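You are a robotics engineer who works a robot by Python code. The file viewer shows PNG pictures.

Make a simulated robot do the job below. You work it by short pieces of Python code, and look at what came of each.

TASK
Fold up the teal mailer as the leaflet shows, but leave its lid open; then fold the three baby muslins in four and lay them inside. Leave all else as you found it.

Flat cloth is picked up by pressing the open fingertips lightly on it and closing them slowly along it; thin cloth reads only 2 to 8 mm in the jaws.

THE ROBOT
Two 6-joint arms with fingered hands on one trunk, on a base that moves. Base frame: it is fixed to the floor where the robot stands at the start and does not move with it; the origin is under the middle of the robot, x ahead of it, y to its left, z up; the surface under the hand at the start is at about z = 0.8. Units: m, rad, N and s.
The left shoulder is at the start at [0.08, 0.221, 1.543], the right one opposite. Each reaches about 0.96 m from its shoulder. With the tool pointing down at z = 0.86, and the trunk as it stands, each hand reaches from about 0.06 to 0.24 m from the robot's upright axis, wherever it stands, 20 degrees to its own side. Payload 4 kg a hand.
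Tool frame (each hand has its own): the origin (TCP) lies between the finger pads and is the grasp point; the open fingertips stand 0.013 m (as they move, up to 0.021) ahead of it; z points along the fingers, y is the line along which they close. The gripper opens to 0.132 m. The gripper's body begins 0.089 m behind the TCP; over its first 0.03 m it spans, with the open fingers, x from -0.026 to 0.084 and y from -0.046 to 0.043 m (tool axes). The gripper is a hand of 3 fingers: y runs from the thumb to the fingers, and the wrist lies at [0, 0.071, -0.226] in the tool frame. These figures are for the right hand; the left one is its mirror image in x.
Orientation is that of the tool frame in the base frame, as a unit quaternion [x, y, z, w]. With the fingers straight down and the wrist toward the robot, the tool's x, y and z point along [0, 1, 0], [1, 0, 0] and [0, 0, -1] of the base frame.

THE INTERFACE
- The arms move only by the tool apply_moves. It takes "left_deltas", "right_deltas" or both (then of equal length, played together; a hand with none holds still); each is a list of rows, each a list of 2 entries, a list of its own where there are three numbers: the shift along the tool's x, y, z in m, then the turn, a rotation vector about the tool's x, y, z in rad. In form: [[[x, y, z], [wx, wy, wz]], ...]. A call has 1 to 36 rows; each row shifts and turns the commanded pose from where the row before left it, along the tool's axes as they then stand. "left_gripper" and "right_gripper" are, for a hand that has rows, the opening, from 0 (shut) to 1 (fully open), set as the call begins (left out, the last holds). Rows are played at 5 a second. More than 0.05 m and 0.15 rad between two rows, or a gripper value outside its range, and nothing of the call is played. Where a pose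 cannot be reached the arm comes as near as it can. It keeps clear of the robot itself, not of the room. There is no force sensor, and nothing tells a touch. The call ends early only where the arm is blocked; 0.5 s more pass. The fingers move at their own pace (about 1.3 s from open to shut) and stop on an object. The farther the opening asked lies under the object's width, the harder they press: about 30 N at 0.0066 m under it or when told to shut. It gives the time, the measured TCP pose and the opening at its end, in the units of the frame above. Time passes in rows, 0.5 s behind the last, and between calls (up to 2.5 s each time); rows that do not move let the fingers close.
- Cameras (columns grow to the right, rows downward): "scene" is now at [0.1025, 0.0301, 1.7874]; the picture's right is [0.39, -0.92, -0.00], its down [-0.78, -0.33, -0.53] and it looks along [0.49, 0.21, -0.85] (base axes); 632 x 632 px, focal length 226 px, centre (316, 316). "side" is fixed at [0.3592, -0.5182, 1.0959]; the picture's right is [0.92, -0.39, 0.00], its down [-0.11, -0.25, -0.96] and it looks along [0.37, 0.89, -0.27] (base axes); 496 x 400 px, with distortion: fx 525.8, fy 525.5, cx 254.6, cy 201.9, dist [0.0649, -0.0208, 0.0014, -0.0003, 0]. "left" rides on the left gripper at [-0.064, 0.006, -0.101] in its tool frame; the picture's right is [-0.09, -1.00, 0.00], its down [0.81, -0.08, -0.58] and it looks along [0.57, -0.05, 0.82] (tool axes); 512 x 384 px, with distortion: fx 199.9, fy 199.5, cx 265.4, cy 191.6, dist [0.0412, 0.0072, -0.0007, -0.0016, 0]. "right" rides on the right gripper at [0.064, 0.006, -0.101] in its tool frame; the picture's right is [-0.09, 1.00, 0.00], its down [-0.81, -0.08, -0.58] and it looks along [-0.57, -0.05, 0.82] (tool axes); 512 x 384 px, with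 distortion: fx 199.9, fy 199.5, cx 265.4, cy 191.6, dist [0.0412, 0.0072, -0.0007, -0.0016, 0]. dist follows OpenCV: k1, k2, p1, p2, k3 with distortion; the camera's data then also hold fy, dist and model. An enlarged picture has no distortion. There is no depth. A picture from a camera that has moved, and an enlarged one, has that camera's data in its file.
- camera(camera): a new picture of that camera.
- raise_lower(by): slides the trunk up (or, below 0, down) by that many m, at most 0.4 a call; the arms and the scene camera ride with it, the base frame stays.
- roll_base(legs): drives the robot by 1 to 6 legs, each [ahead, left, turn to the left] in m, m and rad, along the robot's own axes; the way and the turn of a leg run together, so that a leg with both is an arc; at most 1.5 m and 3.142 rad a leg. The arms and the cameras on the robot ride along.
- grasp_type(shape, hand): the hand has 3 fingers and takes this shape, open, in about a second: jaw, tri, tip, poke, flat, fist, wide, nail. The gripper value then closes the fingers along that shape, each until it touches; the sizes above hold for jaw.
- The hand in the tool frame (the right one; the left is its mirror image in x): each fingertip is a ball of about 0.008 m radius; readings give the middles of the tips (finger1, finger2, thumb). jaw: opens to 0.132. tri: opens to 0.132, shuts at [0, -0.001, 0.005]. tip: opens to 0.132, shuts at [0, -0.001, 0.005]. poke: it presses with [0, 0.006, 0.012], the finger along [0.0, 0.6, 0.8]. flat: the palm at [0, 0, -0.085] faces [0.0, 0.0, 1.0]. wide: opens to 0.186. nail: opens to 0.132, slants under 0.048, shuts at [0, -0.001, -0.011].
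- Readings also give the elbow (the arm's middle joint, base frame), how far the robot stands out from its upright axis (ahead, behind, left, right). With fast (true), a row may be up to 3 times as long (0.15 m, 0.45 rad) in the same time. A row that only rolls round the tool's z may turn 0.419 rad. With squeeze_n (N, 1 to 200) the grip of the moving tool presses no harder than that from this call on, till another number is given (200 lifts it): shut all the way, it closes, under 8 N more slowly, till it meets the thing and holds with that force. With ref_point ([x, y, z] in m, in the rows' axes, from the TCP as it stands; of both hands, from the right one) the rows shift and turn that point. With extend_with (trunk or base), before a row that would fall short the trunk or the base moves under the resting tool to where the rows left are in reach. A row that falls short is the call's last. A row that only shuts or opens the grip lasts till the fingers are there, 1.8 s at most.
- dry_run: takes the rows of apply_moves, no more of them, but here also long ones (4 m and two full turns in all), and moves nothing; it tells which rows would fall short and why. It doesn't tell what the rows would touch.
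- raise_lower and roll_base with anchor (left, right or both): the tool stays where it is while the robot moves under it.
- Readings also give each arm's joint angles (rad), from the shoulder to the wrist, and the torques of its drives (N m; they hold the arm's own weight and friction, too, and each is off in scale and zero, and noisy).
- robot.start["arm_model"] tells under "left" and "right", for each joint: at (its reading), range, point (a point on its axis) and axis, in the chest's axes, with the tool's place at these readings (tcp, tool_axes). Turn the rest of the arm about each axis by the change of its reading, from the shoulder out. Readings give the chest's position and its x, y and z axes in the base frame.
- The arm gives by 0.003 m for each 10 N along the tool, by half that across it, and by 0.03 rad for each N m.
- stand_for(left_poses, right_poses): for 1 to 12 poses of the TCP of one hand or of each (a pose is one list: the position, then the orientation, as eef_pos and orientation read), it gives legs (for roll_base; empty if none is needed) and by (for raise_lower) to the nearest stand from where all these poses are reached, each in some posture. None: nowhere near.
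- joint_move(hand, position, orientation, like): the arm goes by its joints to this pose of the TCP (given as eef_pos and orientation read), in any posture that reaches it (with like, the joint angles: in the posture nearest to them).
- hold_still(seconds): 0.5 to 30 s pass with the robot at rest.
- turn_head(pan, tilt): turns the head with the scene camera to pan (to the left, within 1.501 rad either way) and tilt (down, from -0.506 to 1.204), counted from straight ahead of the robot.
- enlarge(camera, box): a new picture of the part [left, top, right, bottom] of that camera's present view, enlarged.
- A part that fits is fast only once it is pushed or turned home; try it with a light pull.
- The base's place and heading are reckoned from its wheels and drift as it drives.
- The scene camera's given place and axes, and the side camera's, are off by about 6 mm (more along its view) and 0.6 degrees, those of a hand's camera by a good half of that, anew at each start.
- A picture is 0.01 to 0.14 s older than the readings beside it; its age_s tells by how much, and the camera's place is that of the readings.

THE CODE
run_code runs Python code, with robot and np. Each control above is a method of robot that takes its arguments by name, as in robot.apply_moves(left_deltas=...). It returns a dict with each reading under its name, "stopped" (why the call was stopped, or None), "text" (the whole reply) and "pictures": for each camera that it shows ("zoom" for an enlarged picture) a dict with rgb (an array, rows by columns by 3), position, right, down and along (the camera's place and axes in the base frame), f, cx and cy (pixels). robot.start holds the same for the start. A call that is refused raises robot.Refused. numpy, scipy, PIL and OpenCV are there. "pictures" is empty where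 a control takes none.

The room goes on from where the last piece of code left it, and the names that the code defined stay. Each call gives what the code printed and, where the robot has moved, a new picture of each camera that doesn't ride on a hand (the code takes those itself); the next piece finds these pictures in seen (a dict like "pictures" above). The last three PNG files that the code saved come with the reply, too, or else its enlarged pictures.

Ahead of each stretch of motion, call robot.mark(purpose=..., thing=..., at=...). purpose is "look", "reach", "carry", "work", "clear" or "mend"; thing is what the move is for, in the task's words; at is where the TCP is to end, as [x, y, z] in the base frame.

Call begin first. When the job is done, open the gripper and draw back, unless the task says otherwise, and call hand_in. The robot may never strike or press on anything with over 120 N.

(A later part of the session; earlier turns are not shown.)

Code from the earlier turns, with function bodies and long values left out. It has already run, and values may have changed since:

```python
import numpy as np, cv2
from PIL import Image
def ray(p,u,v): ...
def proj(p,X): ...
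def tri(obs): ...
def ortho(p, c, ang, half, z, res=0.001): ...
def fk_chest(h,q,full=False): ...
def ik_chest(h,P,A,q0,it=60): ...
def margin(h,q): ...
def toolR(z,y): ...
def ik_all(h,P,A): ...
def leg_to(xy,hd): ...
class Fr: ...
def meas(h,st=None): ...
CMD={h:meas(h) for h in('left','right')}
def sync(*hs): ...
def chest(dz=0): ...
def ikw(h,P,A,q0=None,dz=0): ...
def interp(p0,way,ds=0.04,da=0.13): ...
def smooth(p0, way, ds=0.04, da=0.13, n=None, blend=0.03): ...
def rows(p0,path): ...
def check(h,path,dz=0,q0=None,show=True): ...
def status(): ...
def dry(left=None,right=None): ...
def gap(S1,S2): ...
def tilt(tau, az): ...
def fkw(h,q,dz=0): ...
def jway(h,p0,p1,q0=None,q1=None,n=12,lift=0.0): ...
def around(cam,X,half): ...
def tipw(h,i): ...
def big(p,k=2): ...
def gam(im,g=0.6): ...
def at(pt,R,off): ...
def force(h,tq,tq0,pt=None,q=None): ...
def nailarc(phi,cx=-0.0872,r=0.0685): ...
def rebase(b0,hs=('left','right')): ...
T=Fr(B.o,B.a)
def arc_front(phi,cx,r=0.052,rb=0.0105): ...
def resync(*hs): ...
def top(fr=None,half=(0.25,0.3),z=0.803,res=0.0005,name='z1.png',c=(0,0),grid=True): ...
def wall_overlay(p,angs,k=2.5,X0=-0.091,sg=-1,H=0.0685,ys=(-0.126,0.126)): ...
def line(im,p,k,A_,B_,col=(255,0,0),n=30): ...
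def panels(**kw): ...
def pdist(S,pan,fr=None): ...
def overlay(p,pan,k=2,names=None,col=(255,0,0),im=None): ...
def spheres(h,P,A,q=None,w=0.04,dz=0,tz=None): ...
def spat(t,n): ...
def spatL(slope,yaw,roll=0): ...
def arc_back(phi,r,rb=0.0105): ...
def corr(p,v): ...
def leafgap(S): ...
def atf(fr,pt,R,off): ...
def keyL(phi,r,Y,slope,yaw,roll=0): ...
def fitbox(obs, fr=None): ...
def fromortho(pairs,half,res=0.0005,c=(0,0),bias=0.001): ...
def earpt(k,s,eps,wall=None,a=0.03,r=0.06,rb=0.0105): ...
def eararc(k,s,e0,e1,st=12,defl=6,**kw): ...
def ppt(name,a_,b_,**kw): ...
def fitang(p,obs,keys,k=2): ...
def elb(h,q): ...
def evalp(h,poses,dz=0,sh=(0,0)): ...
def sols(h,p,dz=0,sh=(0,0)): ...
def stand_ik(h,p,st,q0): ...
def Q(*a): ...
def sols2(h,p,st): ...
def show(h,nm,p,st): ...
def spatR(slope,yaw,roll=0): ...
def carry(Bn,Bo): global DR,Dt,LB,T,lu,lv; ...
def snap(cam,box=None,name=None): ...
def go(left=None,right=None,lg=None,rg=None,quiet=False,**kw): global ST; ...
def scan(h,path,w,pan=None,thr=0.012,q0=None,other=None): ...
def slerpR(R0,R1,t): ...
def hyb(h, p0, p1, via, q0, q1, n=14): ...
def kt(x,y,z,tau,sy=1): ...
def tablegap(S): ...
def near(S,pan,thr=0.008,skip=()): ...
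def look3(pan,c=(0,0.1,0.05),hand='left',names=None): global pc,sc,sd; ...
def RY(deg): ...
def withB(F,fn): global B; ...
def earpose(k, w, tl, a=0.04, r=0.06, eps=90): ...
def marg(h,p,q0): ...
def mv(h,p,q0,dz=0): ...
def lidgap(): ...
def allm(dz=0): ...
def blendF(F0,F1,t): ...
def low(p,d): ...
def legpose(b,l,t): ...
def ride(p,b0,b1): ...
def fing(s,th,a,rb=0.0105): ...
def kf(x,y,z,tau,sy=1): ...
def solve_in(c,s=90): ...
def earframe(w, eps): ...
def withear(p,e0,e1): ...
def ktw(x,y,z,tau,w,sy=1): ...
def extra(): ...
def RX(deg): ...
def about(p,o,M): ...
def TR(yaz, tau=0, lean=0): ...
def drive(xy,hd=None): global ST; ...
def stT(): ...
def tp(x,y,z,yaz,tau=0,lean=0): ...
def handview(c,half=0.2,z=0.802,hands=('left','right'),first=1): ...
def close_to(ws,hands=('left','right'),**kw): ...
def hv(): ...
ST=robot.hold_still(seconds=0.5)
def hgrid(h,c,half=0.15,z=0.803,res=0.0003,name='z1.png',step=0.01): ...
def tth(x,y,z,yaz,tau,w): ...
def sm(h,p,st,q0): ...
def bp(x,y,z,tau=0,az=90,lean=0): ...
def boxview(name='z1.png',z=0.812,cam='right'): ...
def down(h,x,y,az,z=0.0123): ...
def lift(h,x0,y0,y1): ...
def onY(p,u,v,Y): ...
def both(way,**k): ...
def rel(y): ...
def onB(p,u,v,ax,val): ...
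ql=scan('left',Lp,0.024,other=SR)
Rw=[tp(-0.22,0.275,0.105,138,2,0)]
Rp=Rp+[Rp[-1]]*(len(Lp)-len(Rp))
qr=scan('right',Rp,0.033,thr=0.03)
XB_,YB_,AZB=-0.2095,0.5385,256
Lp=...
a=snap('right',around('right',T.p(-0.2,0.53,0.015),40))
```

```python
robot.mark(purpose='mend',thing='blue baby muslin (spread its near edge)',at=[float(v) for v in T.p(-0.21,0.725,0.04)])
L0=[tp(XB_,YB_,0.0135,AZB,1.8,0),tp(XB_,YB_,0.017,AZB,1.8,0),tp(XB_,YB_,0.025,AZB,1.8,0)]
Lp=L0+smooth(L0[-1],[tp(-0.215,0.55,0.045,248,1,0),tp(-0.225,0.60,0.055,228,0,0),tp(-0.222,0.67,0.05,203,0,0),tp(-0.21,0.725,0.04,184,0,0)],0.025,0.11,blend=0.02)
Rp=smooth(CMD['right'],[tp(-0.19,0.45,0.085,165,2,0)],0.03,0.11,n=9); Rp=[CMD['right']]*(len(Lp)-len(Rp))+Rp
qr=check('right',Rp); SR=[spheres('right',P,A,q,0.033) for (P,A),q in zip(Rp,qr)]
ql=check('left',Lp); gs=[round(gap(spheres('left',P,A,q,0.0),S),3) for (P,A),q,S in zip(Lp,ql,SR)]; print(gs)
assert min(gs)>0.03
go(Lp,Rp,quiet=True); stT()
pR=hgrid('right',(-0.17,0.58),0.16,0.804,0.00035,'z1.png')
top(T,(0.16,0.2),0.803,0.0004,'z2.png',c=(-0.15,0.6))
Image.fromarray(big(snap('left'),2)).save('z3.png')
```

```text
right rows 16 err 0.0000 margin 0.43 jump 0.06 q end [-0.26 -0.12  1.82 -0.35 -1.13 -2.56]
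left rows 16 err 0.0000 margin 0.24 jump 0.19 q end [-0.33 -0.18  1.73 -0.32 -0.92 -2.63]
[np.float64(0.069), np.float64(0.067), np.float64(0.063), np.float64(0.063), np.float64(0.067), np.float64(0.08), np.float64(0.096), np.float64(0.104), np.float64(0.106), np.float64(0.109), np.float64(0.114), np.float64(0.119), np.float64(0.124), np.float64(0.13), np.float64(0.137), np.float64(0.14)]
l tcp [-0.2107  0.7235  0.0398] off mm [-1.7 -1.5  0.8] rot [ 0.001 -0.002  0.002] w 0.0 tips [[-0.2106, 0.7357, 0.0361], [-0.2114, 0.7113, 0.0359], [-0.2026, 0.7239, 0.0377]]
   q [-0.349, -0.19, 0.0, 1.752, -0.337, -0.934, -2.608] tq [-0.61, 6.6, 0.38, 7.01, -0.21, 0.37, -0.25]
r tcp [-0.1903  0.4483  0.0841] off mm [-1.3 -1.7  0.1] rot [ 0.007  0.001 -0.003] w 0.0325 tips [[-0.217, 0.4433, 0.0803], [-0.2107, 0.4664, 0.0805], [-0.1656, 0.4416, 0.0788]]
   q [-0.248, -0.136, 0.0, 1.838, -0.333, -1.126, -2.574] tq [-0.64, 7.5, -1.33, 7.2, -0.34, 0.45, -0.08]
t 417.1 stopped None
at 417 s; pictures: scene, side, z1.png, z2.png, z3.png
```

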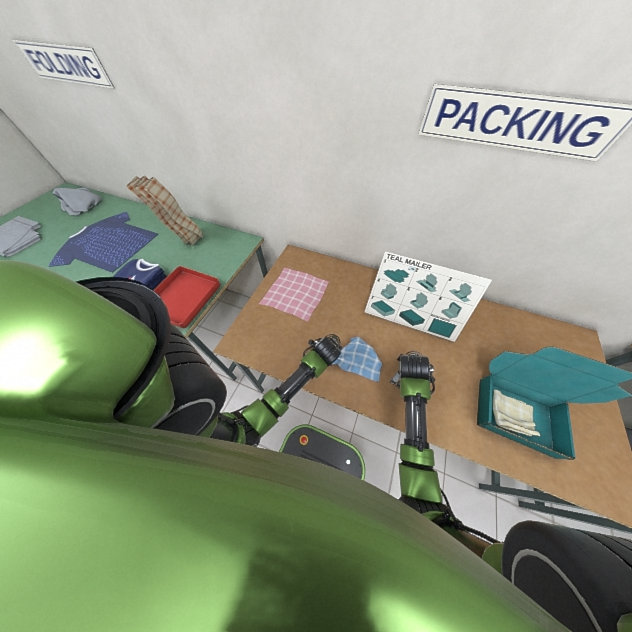

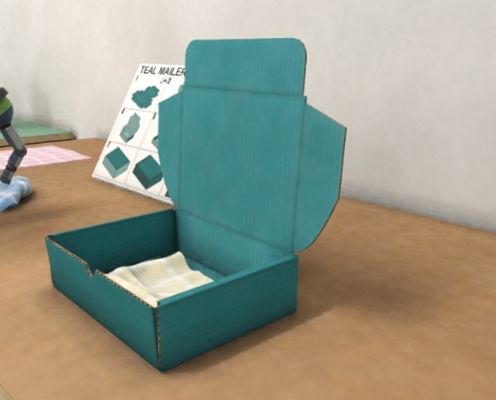

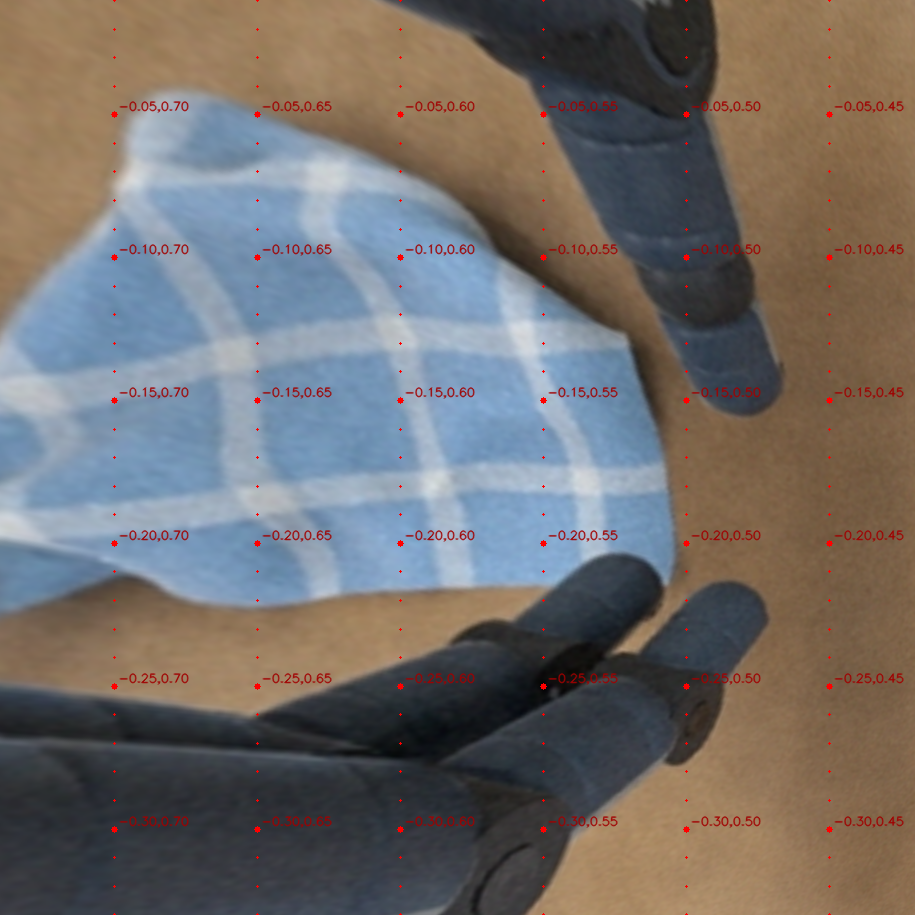

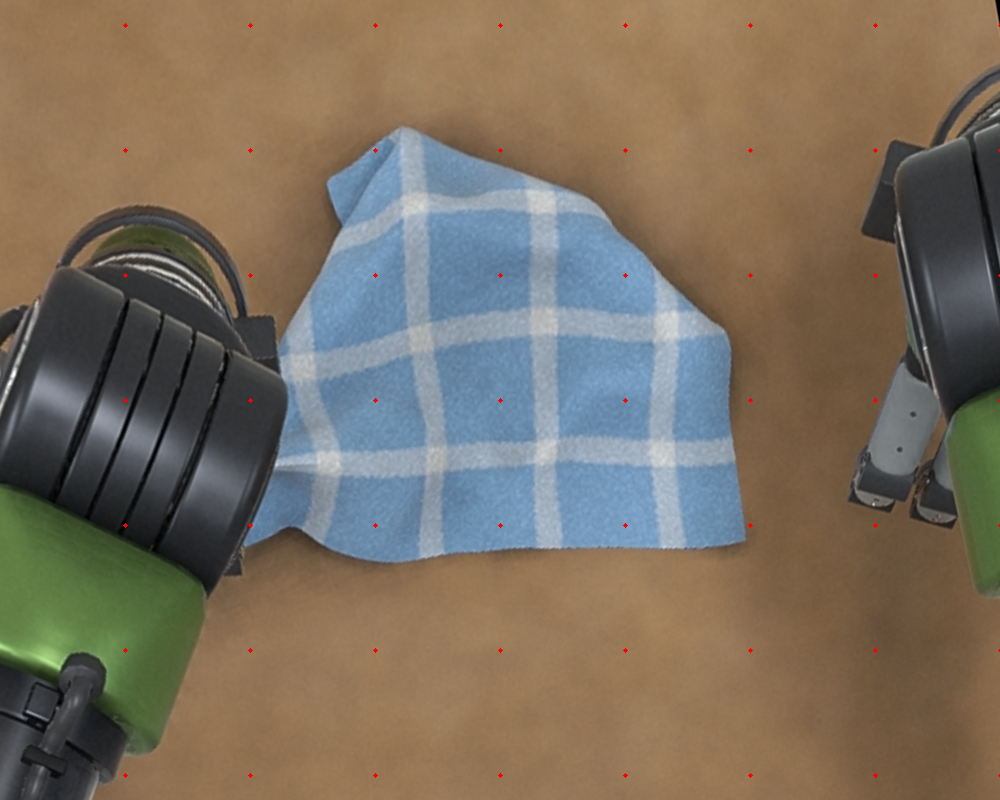

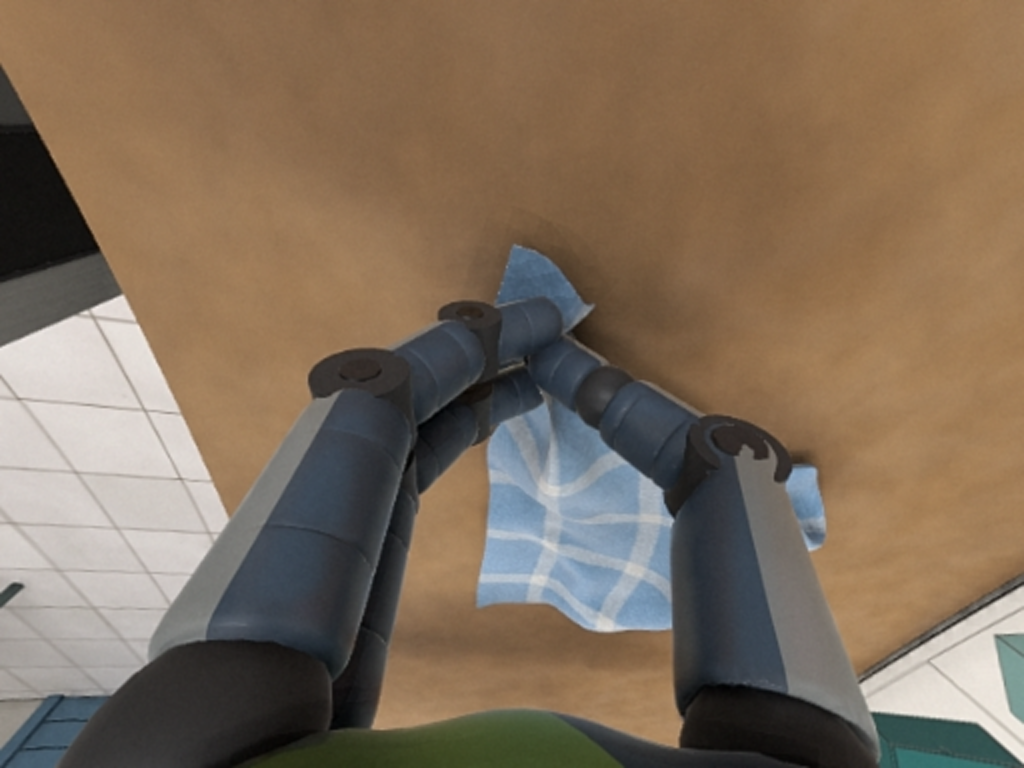

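```python
robot.mark(purpose='mend',thing='blue baby muslin (take its right corner)',at=[float(v) for v in T.p(-0.18,0.531,0.012)])
XA,YA,AZA=-0.180,0.532,178
Rp=smooth(CMD['right'],[tp(-0.183,0.51,0.055,174,1.6,0),tp(XA,YA,0.032,AZA,1.5,0),tp(XA,YA,0.021,AZA,1.5,0)],0.025,0.1,blend=0.012)+[tp(XA,YA,0.0155,AZA,1.5,0),tp(XA,YA,0.0118,AZA,1.5,0)]
SLs=spheres('left',*CMD['left'],np.array(ST['left_joint angles']),0.0)
qr=check('right',Rp); print(gap(spheres('right',*Rp[-1],qr[-1],0.026),SLs))
go(right=Rp,rg=0.026/0.132,quiet=True); stT()
Image.fromarray(big(snap('right',[165,90,365,240]),2)).save('z1.png')
go(right=[CMD['right']]*6,rg=0,squeeze_n=30,quiet=True); stT()
Image.fromarray(big(snap('right'),2)).save('z2.png')
```

```text
right rows 8 err 0.0000 margin 0.44 jump 0.07 q end [-0.43 -0.03  1.51 -0.37 -0.9  -2.53]
0.07103166175964945
l tcp [-0.2115  0.7235  0.04  ] off mm [-2.5 -1.5  1. ] rot [ 0.001 -0.002  0.002] w 0.0 tips [[-0.2113, 0.7357, 0.0363], [-0.2122, 0.7113, 0.0361], [-0.2034, 0.7238, 0.0379]]
   q [-0.349, -0.19, 0.0, 1.751, -0.335, -0.934, -2.608] tq [-0.29, 6.67, 0.13, 6.68, -0.25, 0.54, -0.25]
r tcp [-0.179   0.5302  0.0152] off mm [-0.  -1.8  4.4] rot [-0.001 -0.007  0.001] w 0.0264 tips [[-0.2003, 0.5186, 0.0103], [-0.1999, 0.5433, 0.0109], [-0.158, 0.5302, 0.0118]]
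   q [-0.433, -0.042, 0.0, 1.538, -0.368, -0.904, -2.534] tq [-1.16, 5.72, -1.2, 2.94, 0.27, 0.05, 0.07]
t 419.1 stopped None
l tcp [-0.2117  0.7237  0.0401] off mm [-2.7 -1.3  1.1] rot [ 0.001 -0.002  0.002] w 0.0 tips [[-0.2116, 0.736, 0.0364], [-0.2124, 0.7116, 0.0362], [-0.2036, 0.7241, 0.038]]
   q [-0.349, -0.188, 0.0, 1.751, -0.335, -0.934, -2.608] tq [-0.82, 6.26, 0.4, 7.22, -0.3, 0.45, -0.22]
r tcp [-0.1799  0.5316  0.0162] off mm [-0.9 -0.4  5.4] rot [ 0.006 -0.005 -0.001] w 0.0 tips [[-0.1844, 0.5195, 0.0098], [-0.1828, 0.5441, 0.0107], [-0.1685, 0.5319, 0.0115]]
   q [-0.429, -0.044, 0.0, 1.541, -0.356, -0.906, -2.539] tq [-0.26, 6.06, -1.35, 2.42, -0.42, 0.08, -0.11]
t 421.6 stopped None
at 422 s; pictures: scene, side, z1.png, z2.png
```

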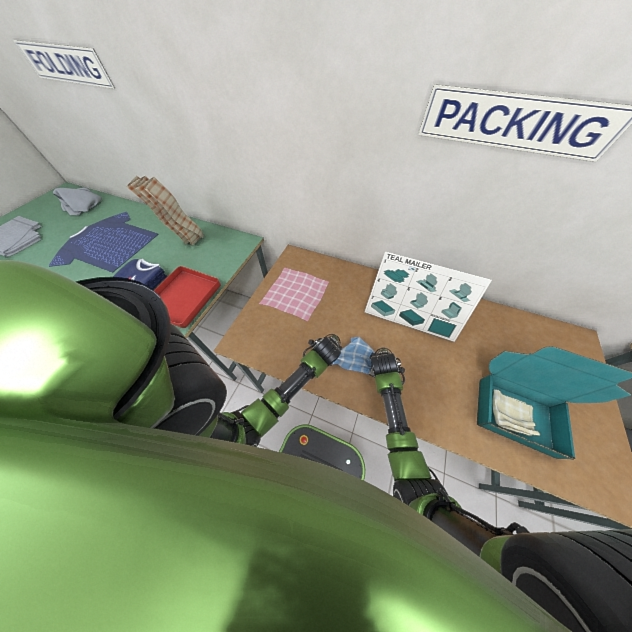

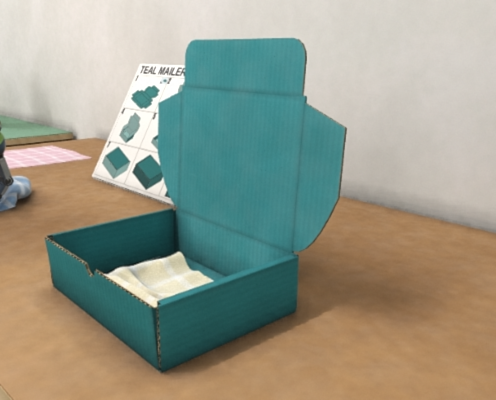

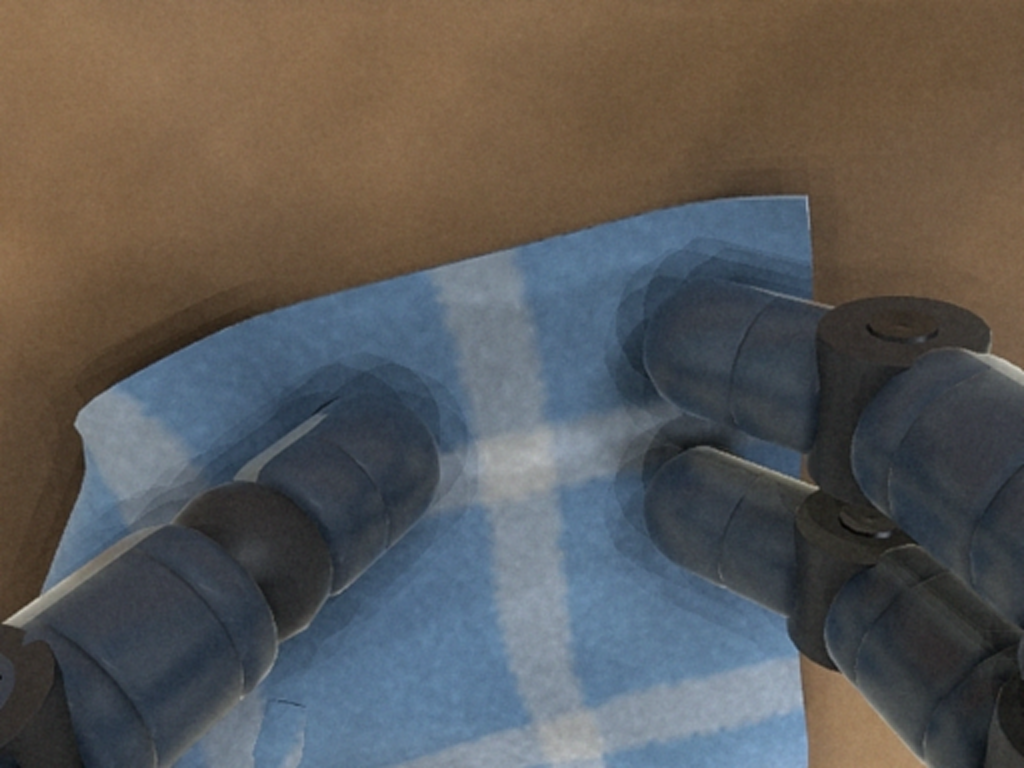

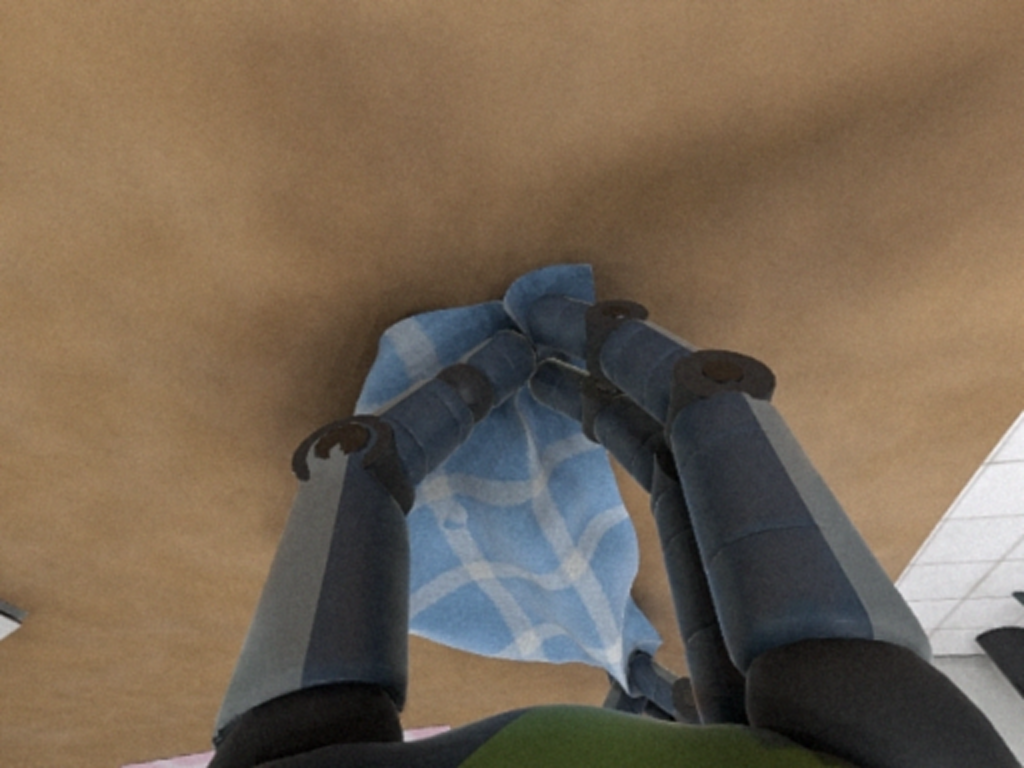

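```python
YLh,YRh=0.712,0.504
def two(way,p0=None,azd=4,**k):
    p0=p0 or CMD
    w={'left':[tp(x,YLh,z,180+azd,t,0) for x,z,t in way],'right':[tp(x,YRh,z,180-azd,t,0) for x,z,t in way]}
    n=max(len(smooth(p0[h],w[h],**k)) for h in w); k=dict(k); k['n']=n
    return [smooth(p0[h],w[h],**k) for h in('left','right')]
ql0=np.array(ST['left_joint angles']); qr0=np.array(ST['right_joint angles'])
for x,z in((-0.22,0.27),(-0.19,0.27),(-0.16,0.27),(-0.07,0.12)):
    print(x,z,[(t,marg('left',tp(x,YLh,z,184,t,0),ql0),marg('right',tp(x,YRh,z,176,t,0),qr0)) for t in(5,-5,-15)])
for x,z in((-0.18,0.04),(-0.18,0.02)):
    print(x,z,[(t,marg('left',tp(x,YLh,z,184,t,0),ql0),marg('right',tp(x,YRh,z,176,t,0),qr0)) for t in(0,10,20)])
```

```text
-0.22 0.27 [(5, '0.19/0.24', '0.21/0.24'), (-5, '0.23/0.23', '0.24/0.23'), (-15, '0.18/0.24', '0.20/0.24')]
-0.19 0.27 [(5, '0.17/0.24', '0.19/0.24'), (-5, '0.21/0.23', '0.23/0.23'), (-15, '0.25/0.23', '0.27/0.24')]
-0.16 0.27 [(5, '0.15/0.25', '0.17/0.25'), (-5, '0.19/0.24', '0.21/0.24'), (-15, '0.25/0.23', '0.28/0.23')]
-0.07 0.12 [(5, '0.20/0.28', '0.22/0.28'), (-5, '0.27/0.25', '0.29/0.26'), (-15, '0.38/0.24', '0.41/0.24')]
-0.18 0.04 [(0, '0.38/0.23', '0.42/0.23'), (10, '0.28/0.24', '0.31/0.24'), (20, '0.22/0.25', '0.24/0.25')]
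-0.18 0.02 [(0, '0.41/0.23', '0.44/0.23'), (10, '0.29/0.24', '0.32/0.24'), (20, '0.22/0.25', '0.25/0.25')]
at 422 s; pictures: none, as the robot has not moved
```

```python
robot.mark(purpose='mend',thing='blue baby muslin (lift it open)',at=[float(v) for v in T.p(-0.21,YRh,0.265)])
R0=[tp(XA,YA,0.0135,AZA,1.5,0),tp(XA,YA,0.018,AZA,1.5,0),tp(XA,YA,0.027,AZA,1.5,0)]
L0=[CMD['left']]*3
Lp=smooth(L0[-1],[tp(-0.20,0.722,0.08,184,-1,0),tp(-0.195,0.715,0.17,184,-4,0),tp(-0.21,YLh,0.265,184,-6,0)],0.03,0.1,n=11)
Rp=smooth(R0[-1],[tp(-0.185,0.521,0.08,177,-1,0),tp(-0.193,0.509,0.17,176,-4,0),tp(-0.21,YRh,0.265,176,-6,0)],0.03,0.1,n=11)
print([round(float(np.linalg.norm(a[0]-b[0])),3) for a,b in zip(L0+Lp,R0+Rp)])
check('left',L0+Lp); check('right',R0+Rp)
go(L0+Lp,R0+Rp,quiet=True); stT(); hv()
sc=snap('scene',around('scene',T.p(-0.21,0.608,0.13),55)); Image.fromarray(big(sc,2)).save('z3.png')
```

```text
[0.197, 0.197, 0.196, 0.197, 0.199, 0.201, 0.202, 0.204, 0.205, 0.206, 0.207, 0.207, 0.208, 0.208]
left rows 14 err 0.0000 margin 0.24 jump 0.06 q end [-0.41 -0.1   2.31 -0.34 -1.48 -2.76]
right rows 14 err 0.0000 margin 0.26 jump 0.09 q end [-0.44 -0.08  2.3  -0.36 -1.49 -2.74]
l tcp [-0.2116  0.7089  0.2647] off mm [-2.6 -3.1  0.7] rot [-0.001  0.002  0.   ] w 0.0 tips [[-0.2111, 0.7211, 0.2611], [-0.2119, 0.6967, 0.2607], [-0.2033, 0.7092, 0.2634]]
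   q [-0.428, -0.108, 0.0, 2.33, -0.354, -1.489, -2.747] tq [-0.13, 7.22, -0.42, 6.8, -0.86, 0.29, -0.5]
r tcp [-0.2105  0.5017  0.2641] off mm [-1.5 -2.3  0.1] rot [0.008 0.    0.004] w 0.0 tips [[-0.2153, 0.4899, 0.2583], [-0.2097, 0.5133, 0.2601], [-0.2018, 0.5007, 0.2622]]
   q [-0.436, -0.103, 0.0, 2.323, -0.349, -1.485, -2.744] tq [0.4, 7.44, -1.33, 6.53, -0.91, 0.31, -0.42]
t 425.0 stopped None
at 426 s; pictures: scene, side, z1.png, z2.png, z3.png
```

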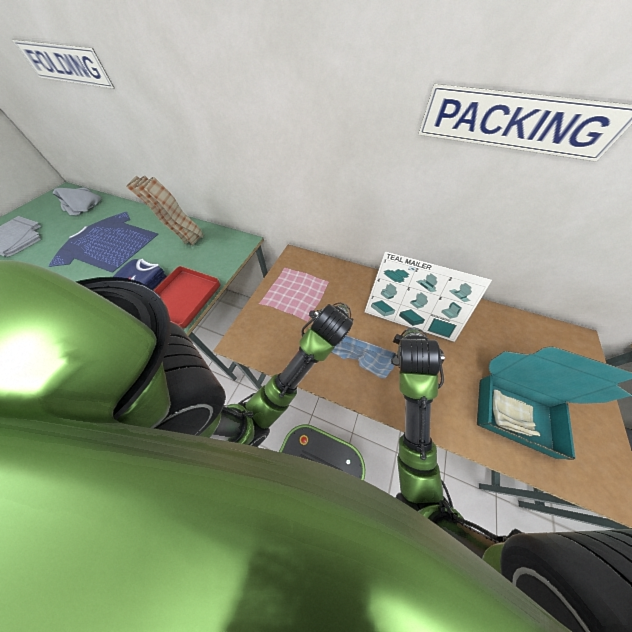

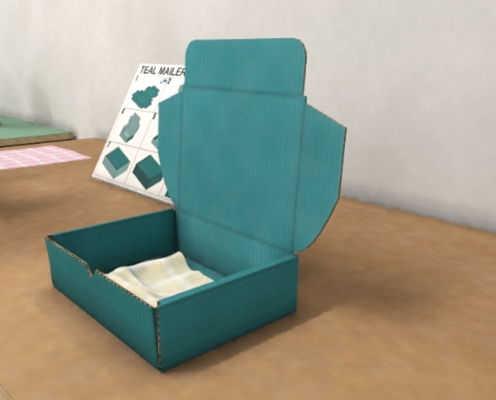

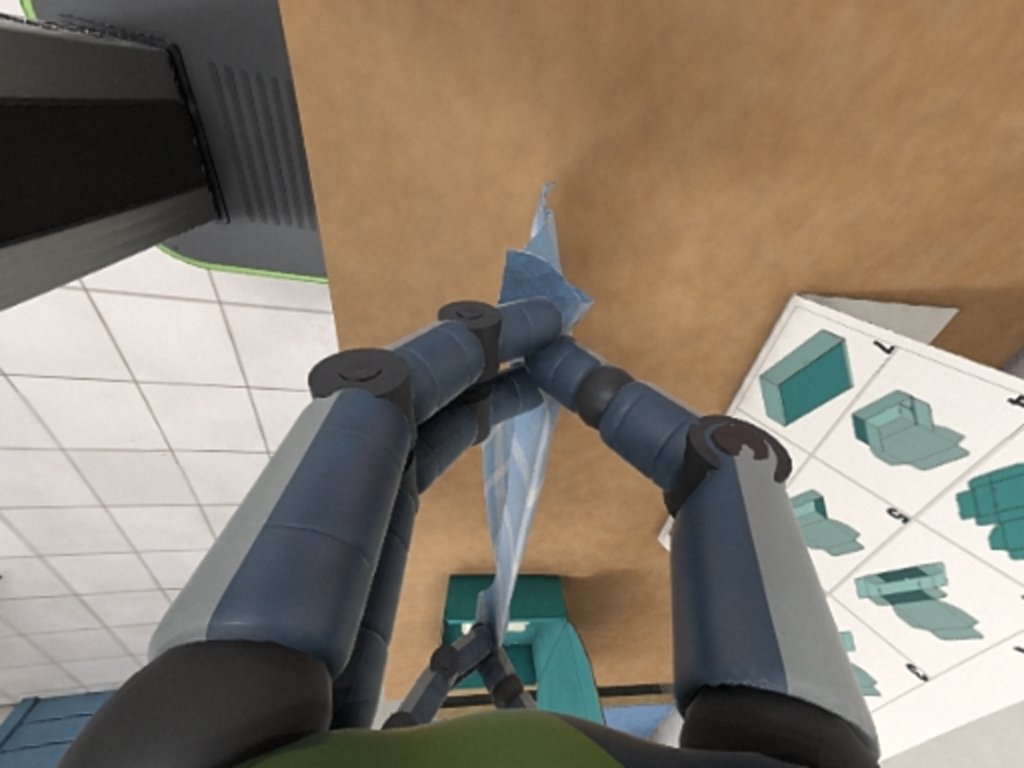

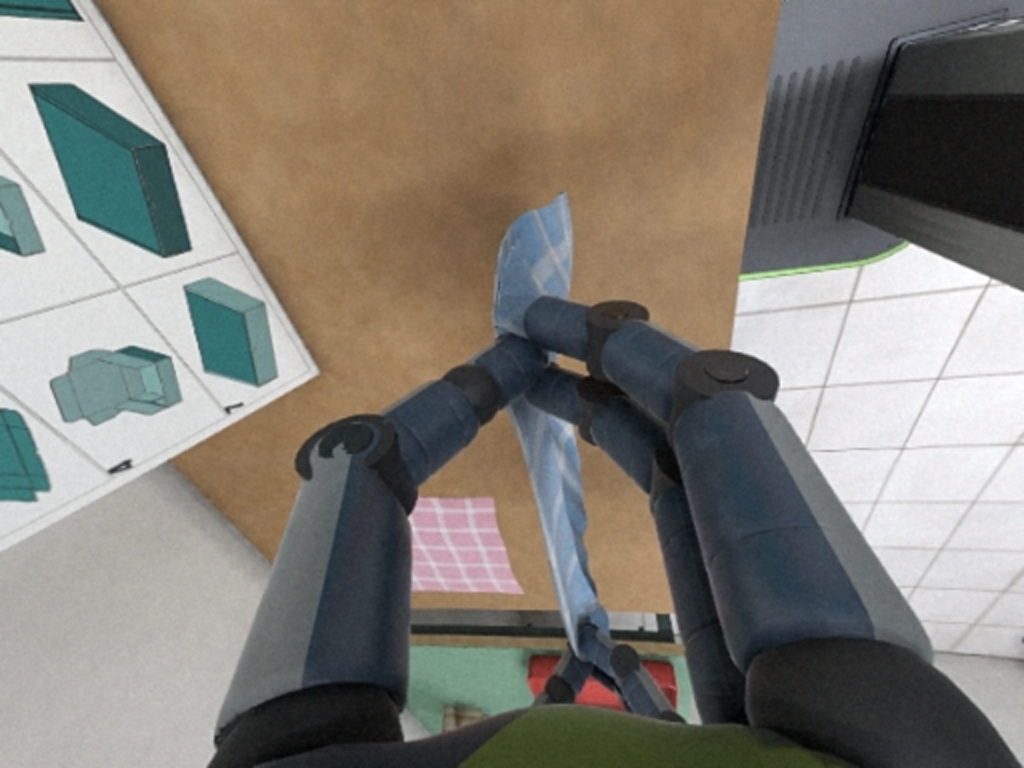

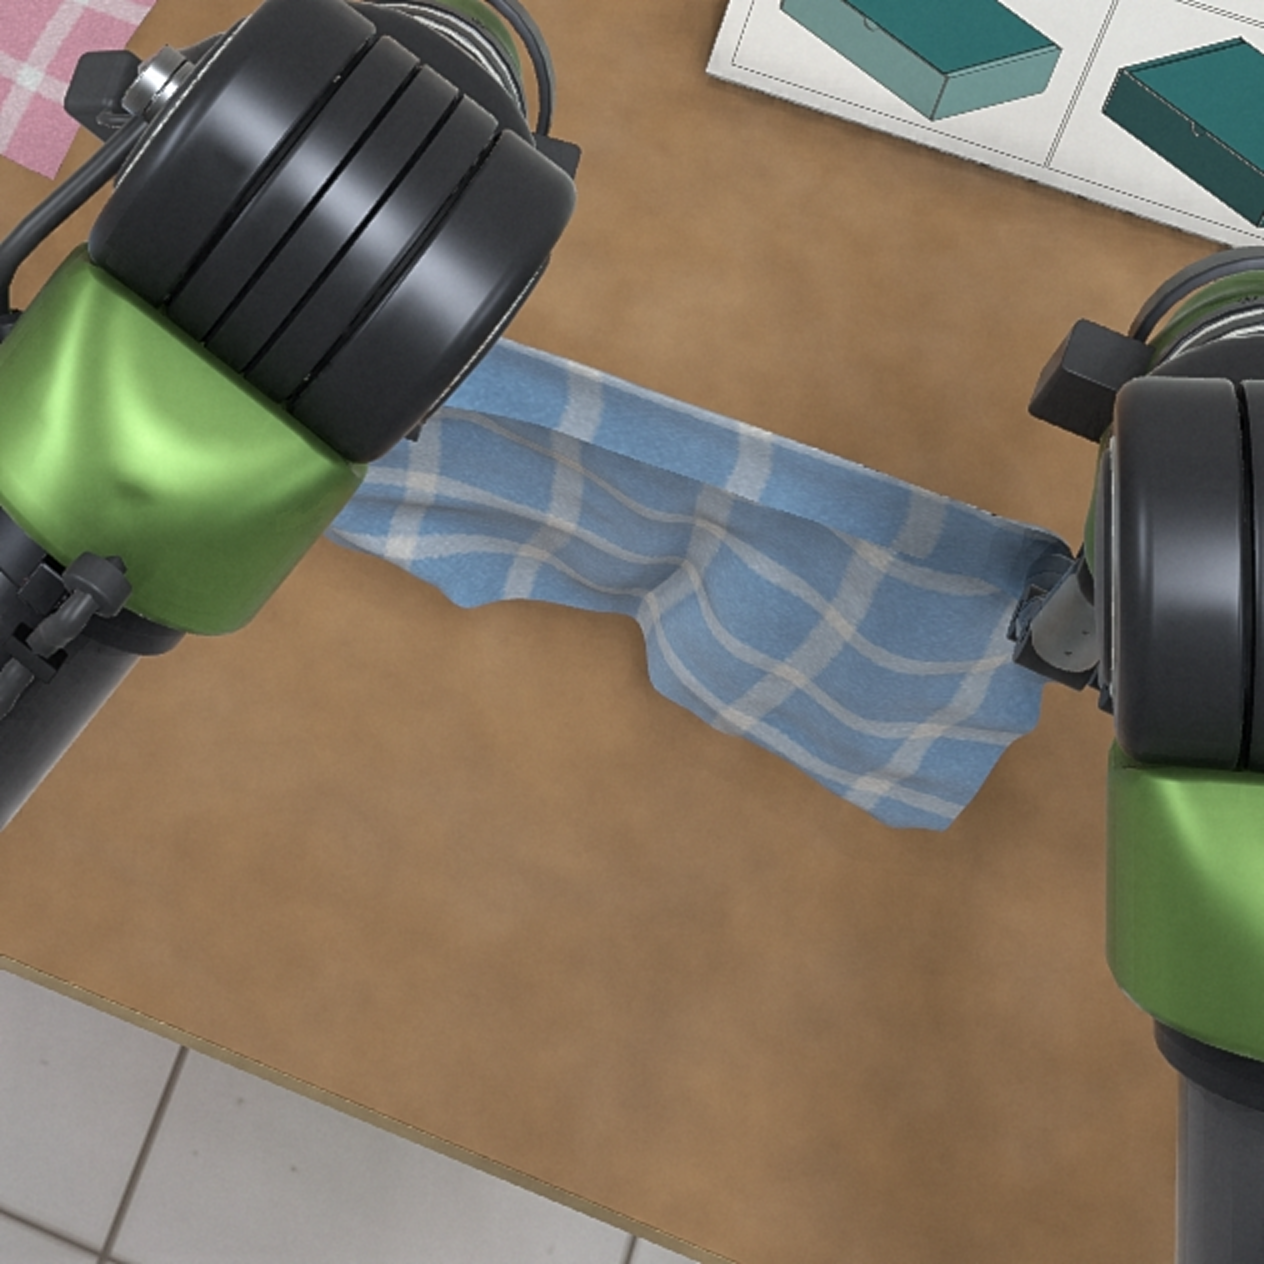

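```python
def onT(p,u,v,ax,val):
    o,d=ray(p,u,v); o=T.inv(o); d=d@T.R; return (o+d*(val-o[ax])/d[ax]).round(3)
for u,v in((945,830),(890,828),(730,733),(655,690),(635,615),(465,607),(330,538),(950,810),(1020,737),(985,665),(985,585)):
    print(u,v,[onT(sc,u/2,v/2,0,X).tolist() for X in(-0.225,-0.205,-0.185)])
a=snap('left',[235,80,315,160]); Image.fromarray(gam(big(a,2),0.9)).save('z1.png')
a=snap('right',[225,85,315,175]); Image.fromarray(gam(big(a,2),0.9)).save('z2.png')
a=snap('scene',around('scene',T.p(-0.21,0.6,0.05),32)); Image.fromarray(gam(big(a,2),0.9)).save('z3.png')
```

```text
945 830 [[-0.225, 0.498, 0.111], [-0.205, 0.49, 0.062], [-0.185, 0.482, 0.012]]
890 828 [[-0.225, 0.512, 0.096], [-0.205, 0.505, 0.045], [-0.185, 0.498, -0.006]]
730 733 [[-0.225, 0.571, 0.121], [-0.205, 0.567, 0.072], [-0.185, 0.563, 0.023]]
655 690 [[-0.225, 0.597, 0.132], [-0.205, 0.595, 0.083], [-0.185, 0.593, 0.035]]
635 615 [[-0.225, 0.612, 0.181], [-0.205, 0.611, 0.135], [-0.185, 0.609, 0.09]]
465 607 [[-0.225, 0.662, 0.138], [-0.205, 0.663, 0.09], [-0.185, 0.665, 0.042]]
330 538 [[-0.225, 0.709, 0.151], [-0.205, 0.713, 0.104], [-0.185, 0.718, 0.056]]
950 810 [[-0.225, 0.501, 0.128], [-0.205, 0.493, 0.079], [-0.185, 0.485, 0.031]]
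1020 737 [[-0.225, 0.499, 0.198], [-0.205, 0.491, 0.154], [-0.185, 0.483, 0.109]]
985 665 [[-0.225, 0.519, 0.235], [-0.205, 0.513, 0.193], [-0.185, 0.506, 0.151]]
985 585 [[-0.225, 0.532, 0.281], [-0.205, 0.526, 0.241], [-0.185, 0.52, 0.202]]
at 430 s; pictures: z1.png, z2.png, z3.png
```

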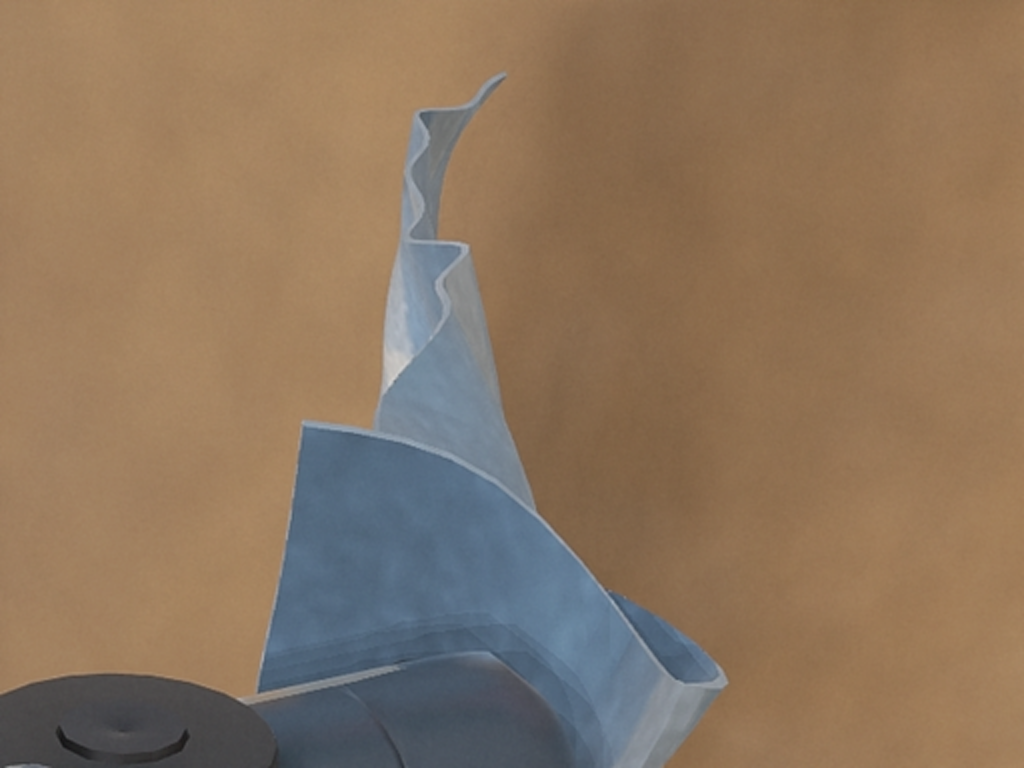

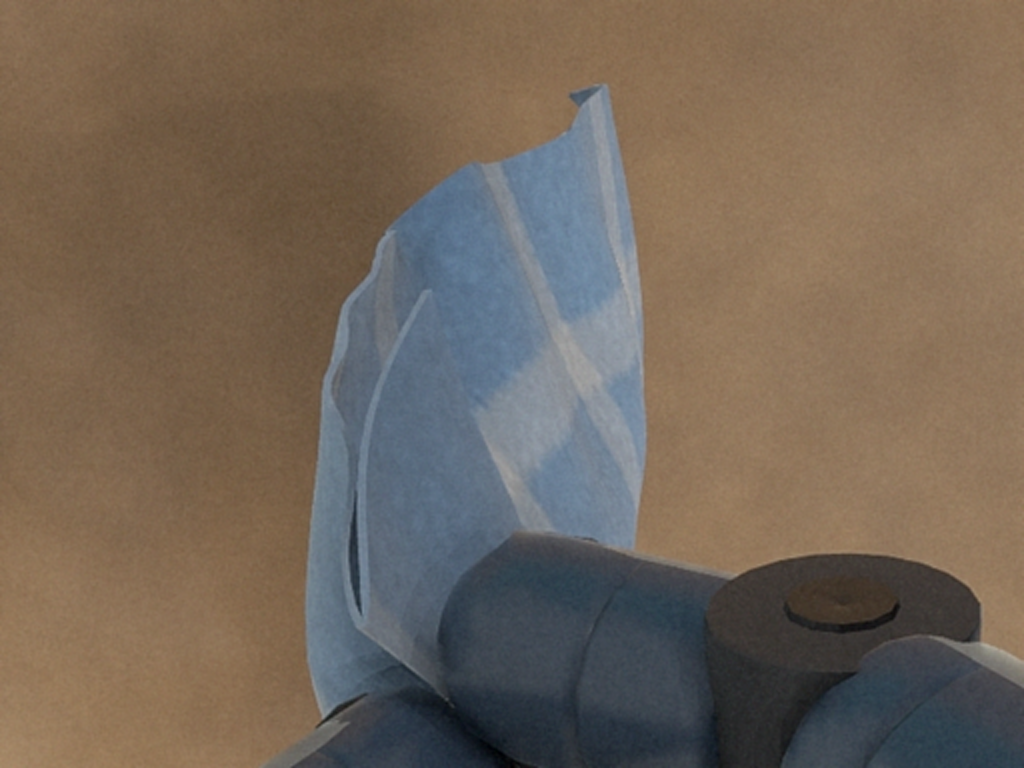

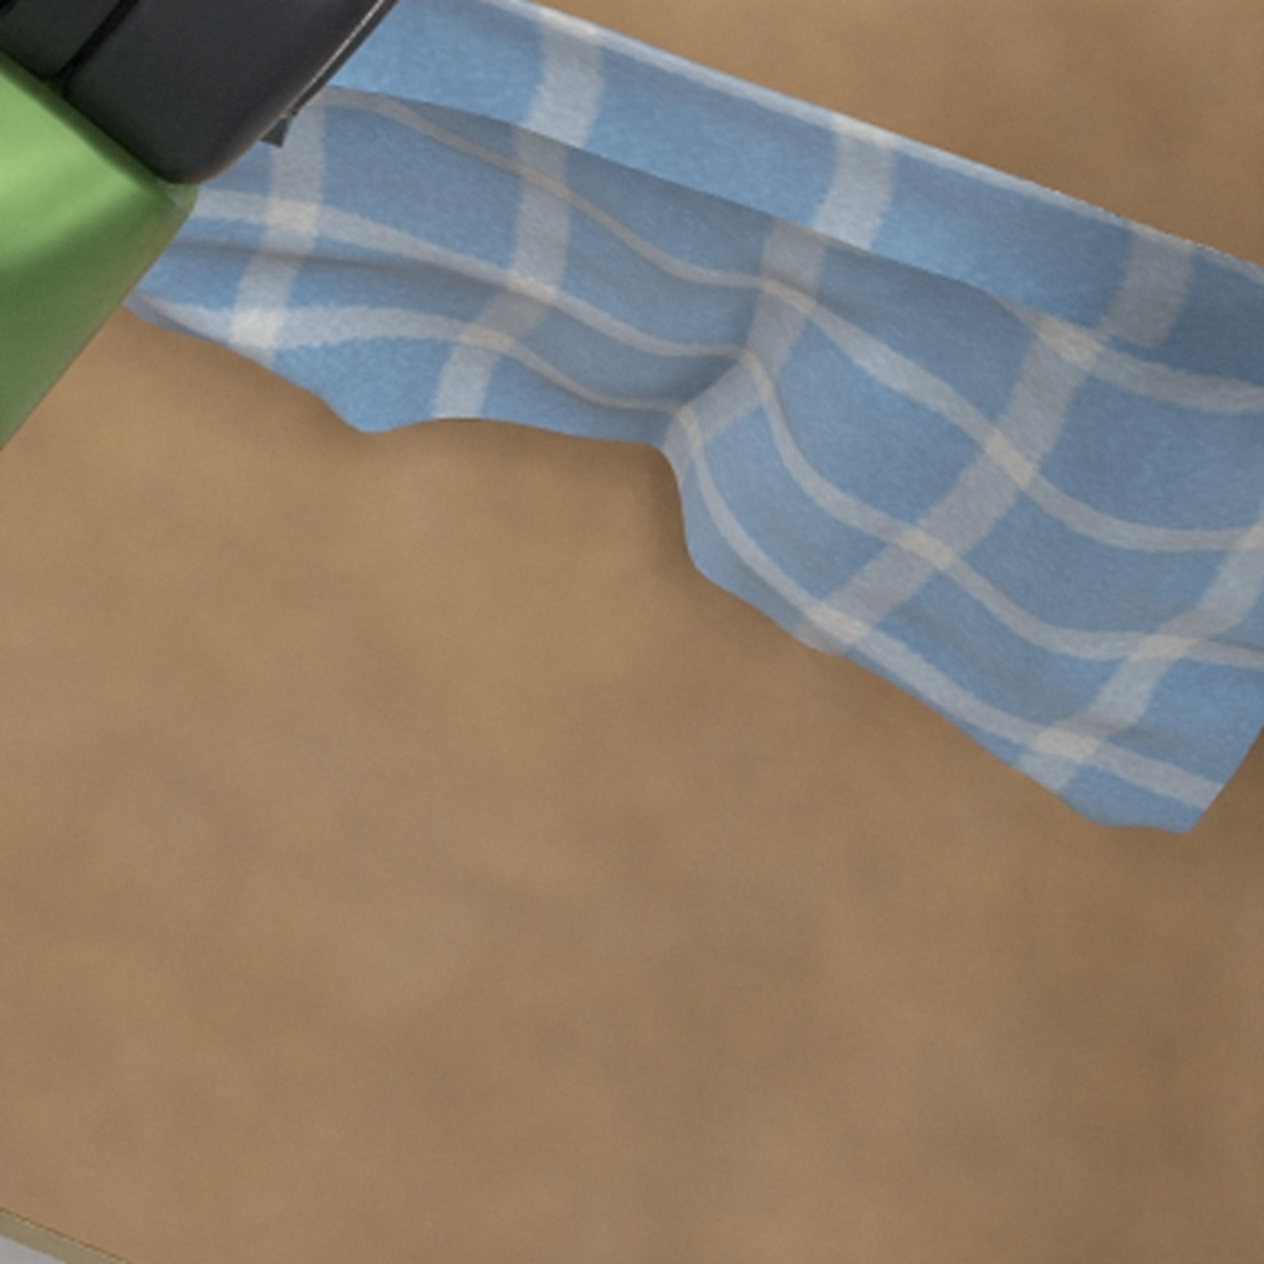

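```python
robot.mark(purpose='work',thing='blue baby muslin (fold in half)',at=[float(v) for v in T.p(-0.13,YRh,0.025)])
Lp,Rp=two([(-0.205,0.247,-6),(-0.17,0.222,-6),(-0.12,0.183,-7),(-0.065,0.138,-9),(-0.025,0.105,-11)],ds=0.025,da=0.1,blend=0.02)
ql=scan('left',Lp,0.0); qr=scan('right',Rp,0.0)
print(leafgap(spheres('left',*Lp[-1],ql[-1],0)),leafgap(spheres('right',*Rp[-1],qr[-1],0)))
go(Lp,Rp,quiet=True); stT(); hv()
top(T,(0.16,0.2),0.803,0.0004,'z3.png',c=(-0.12,0.6))
```

```text
left rows 11 err 0.0000 margin 0.25 jump 0.10 q end [-0.26  0.2   1.45 -0.36 -0.82 -2.68]
right rows 11 err 0.0000 margin 0.27 jump 0.10 q end [-0.29  0.21  1.44 -0.38 -0.83 -2.65]
0.15687603971329983 0.14222308458836252
l tcp [-0.0265  0.7095  0.1057] off mm [-2.5 -2.5  1.7] rot [ 0.005  0.    -0.001] w 0.0 tips [[-0.0257, 0.7218, 0.1023], [-0.0265, 0.6974, 0.1015], [-0.0194, 0.7097, 0.1063]]
   q [-0.276, 0.18, 0.0, 1.487, -0.367, -0.84, -2.67] tq [1.08, 13.19, -0.25, 7.24, -1.01, 0.39, -0.46]
r tcp [-0.0255  0.5025  0.1056] off mm [-1.5 -1.5  1.6] rot [0.002 0.001 0.004] w 0.0 tips [[-0.0298, 0.4907, 0.0995], [-0.0244, 0.514, 0.1015], [-0.0188, 0.5011, 0.1042]]
   q [-0.286, 0.188, 0.0, 1.477, -0.367, -0.838, -2.663] tq [1.17, 13.41, -1.25, 7.16, -1.1, 0.53, -0.3]
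t 432.8 stopped None
at 434 s; pictures: scene, side, z1.png, z2.png, z3.png
```

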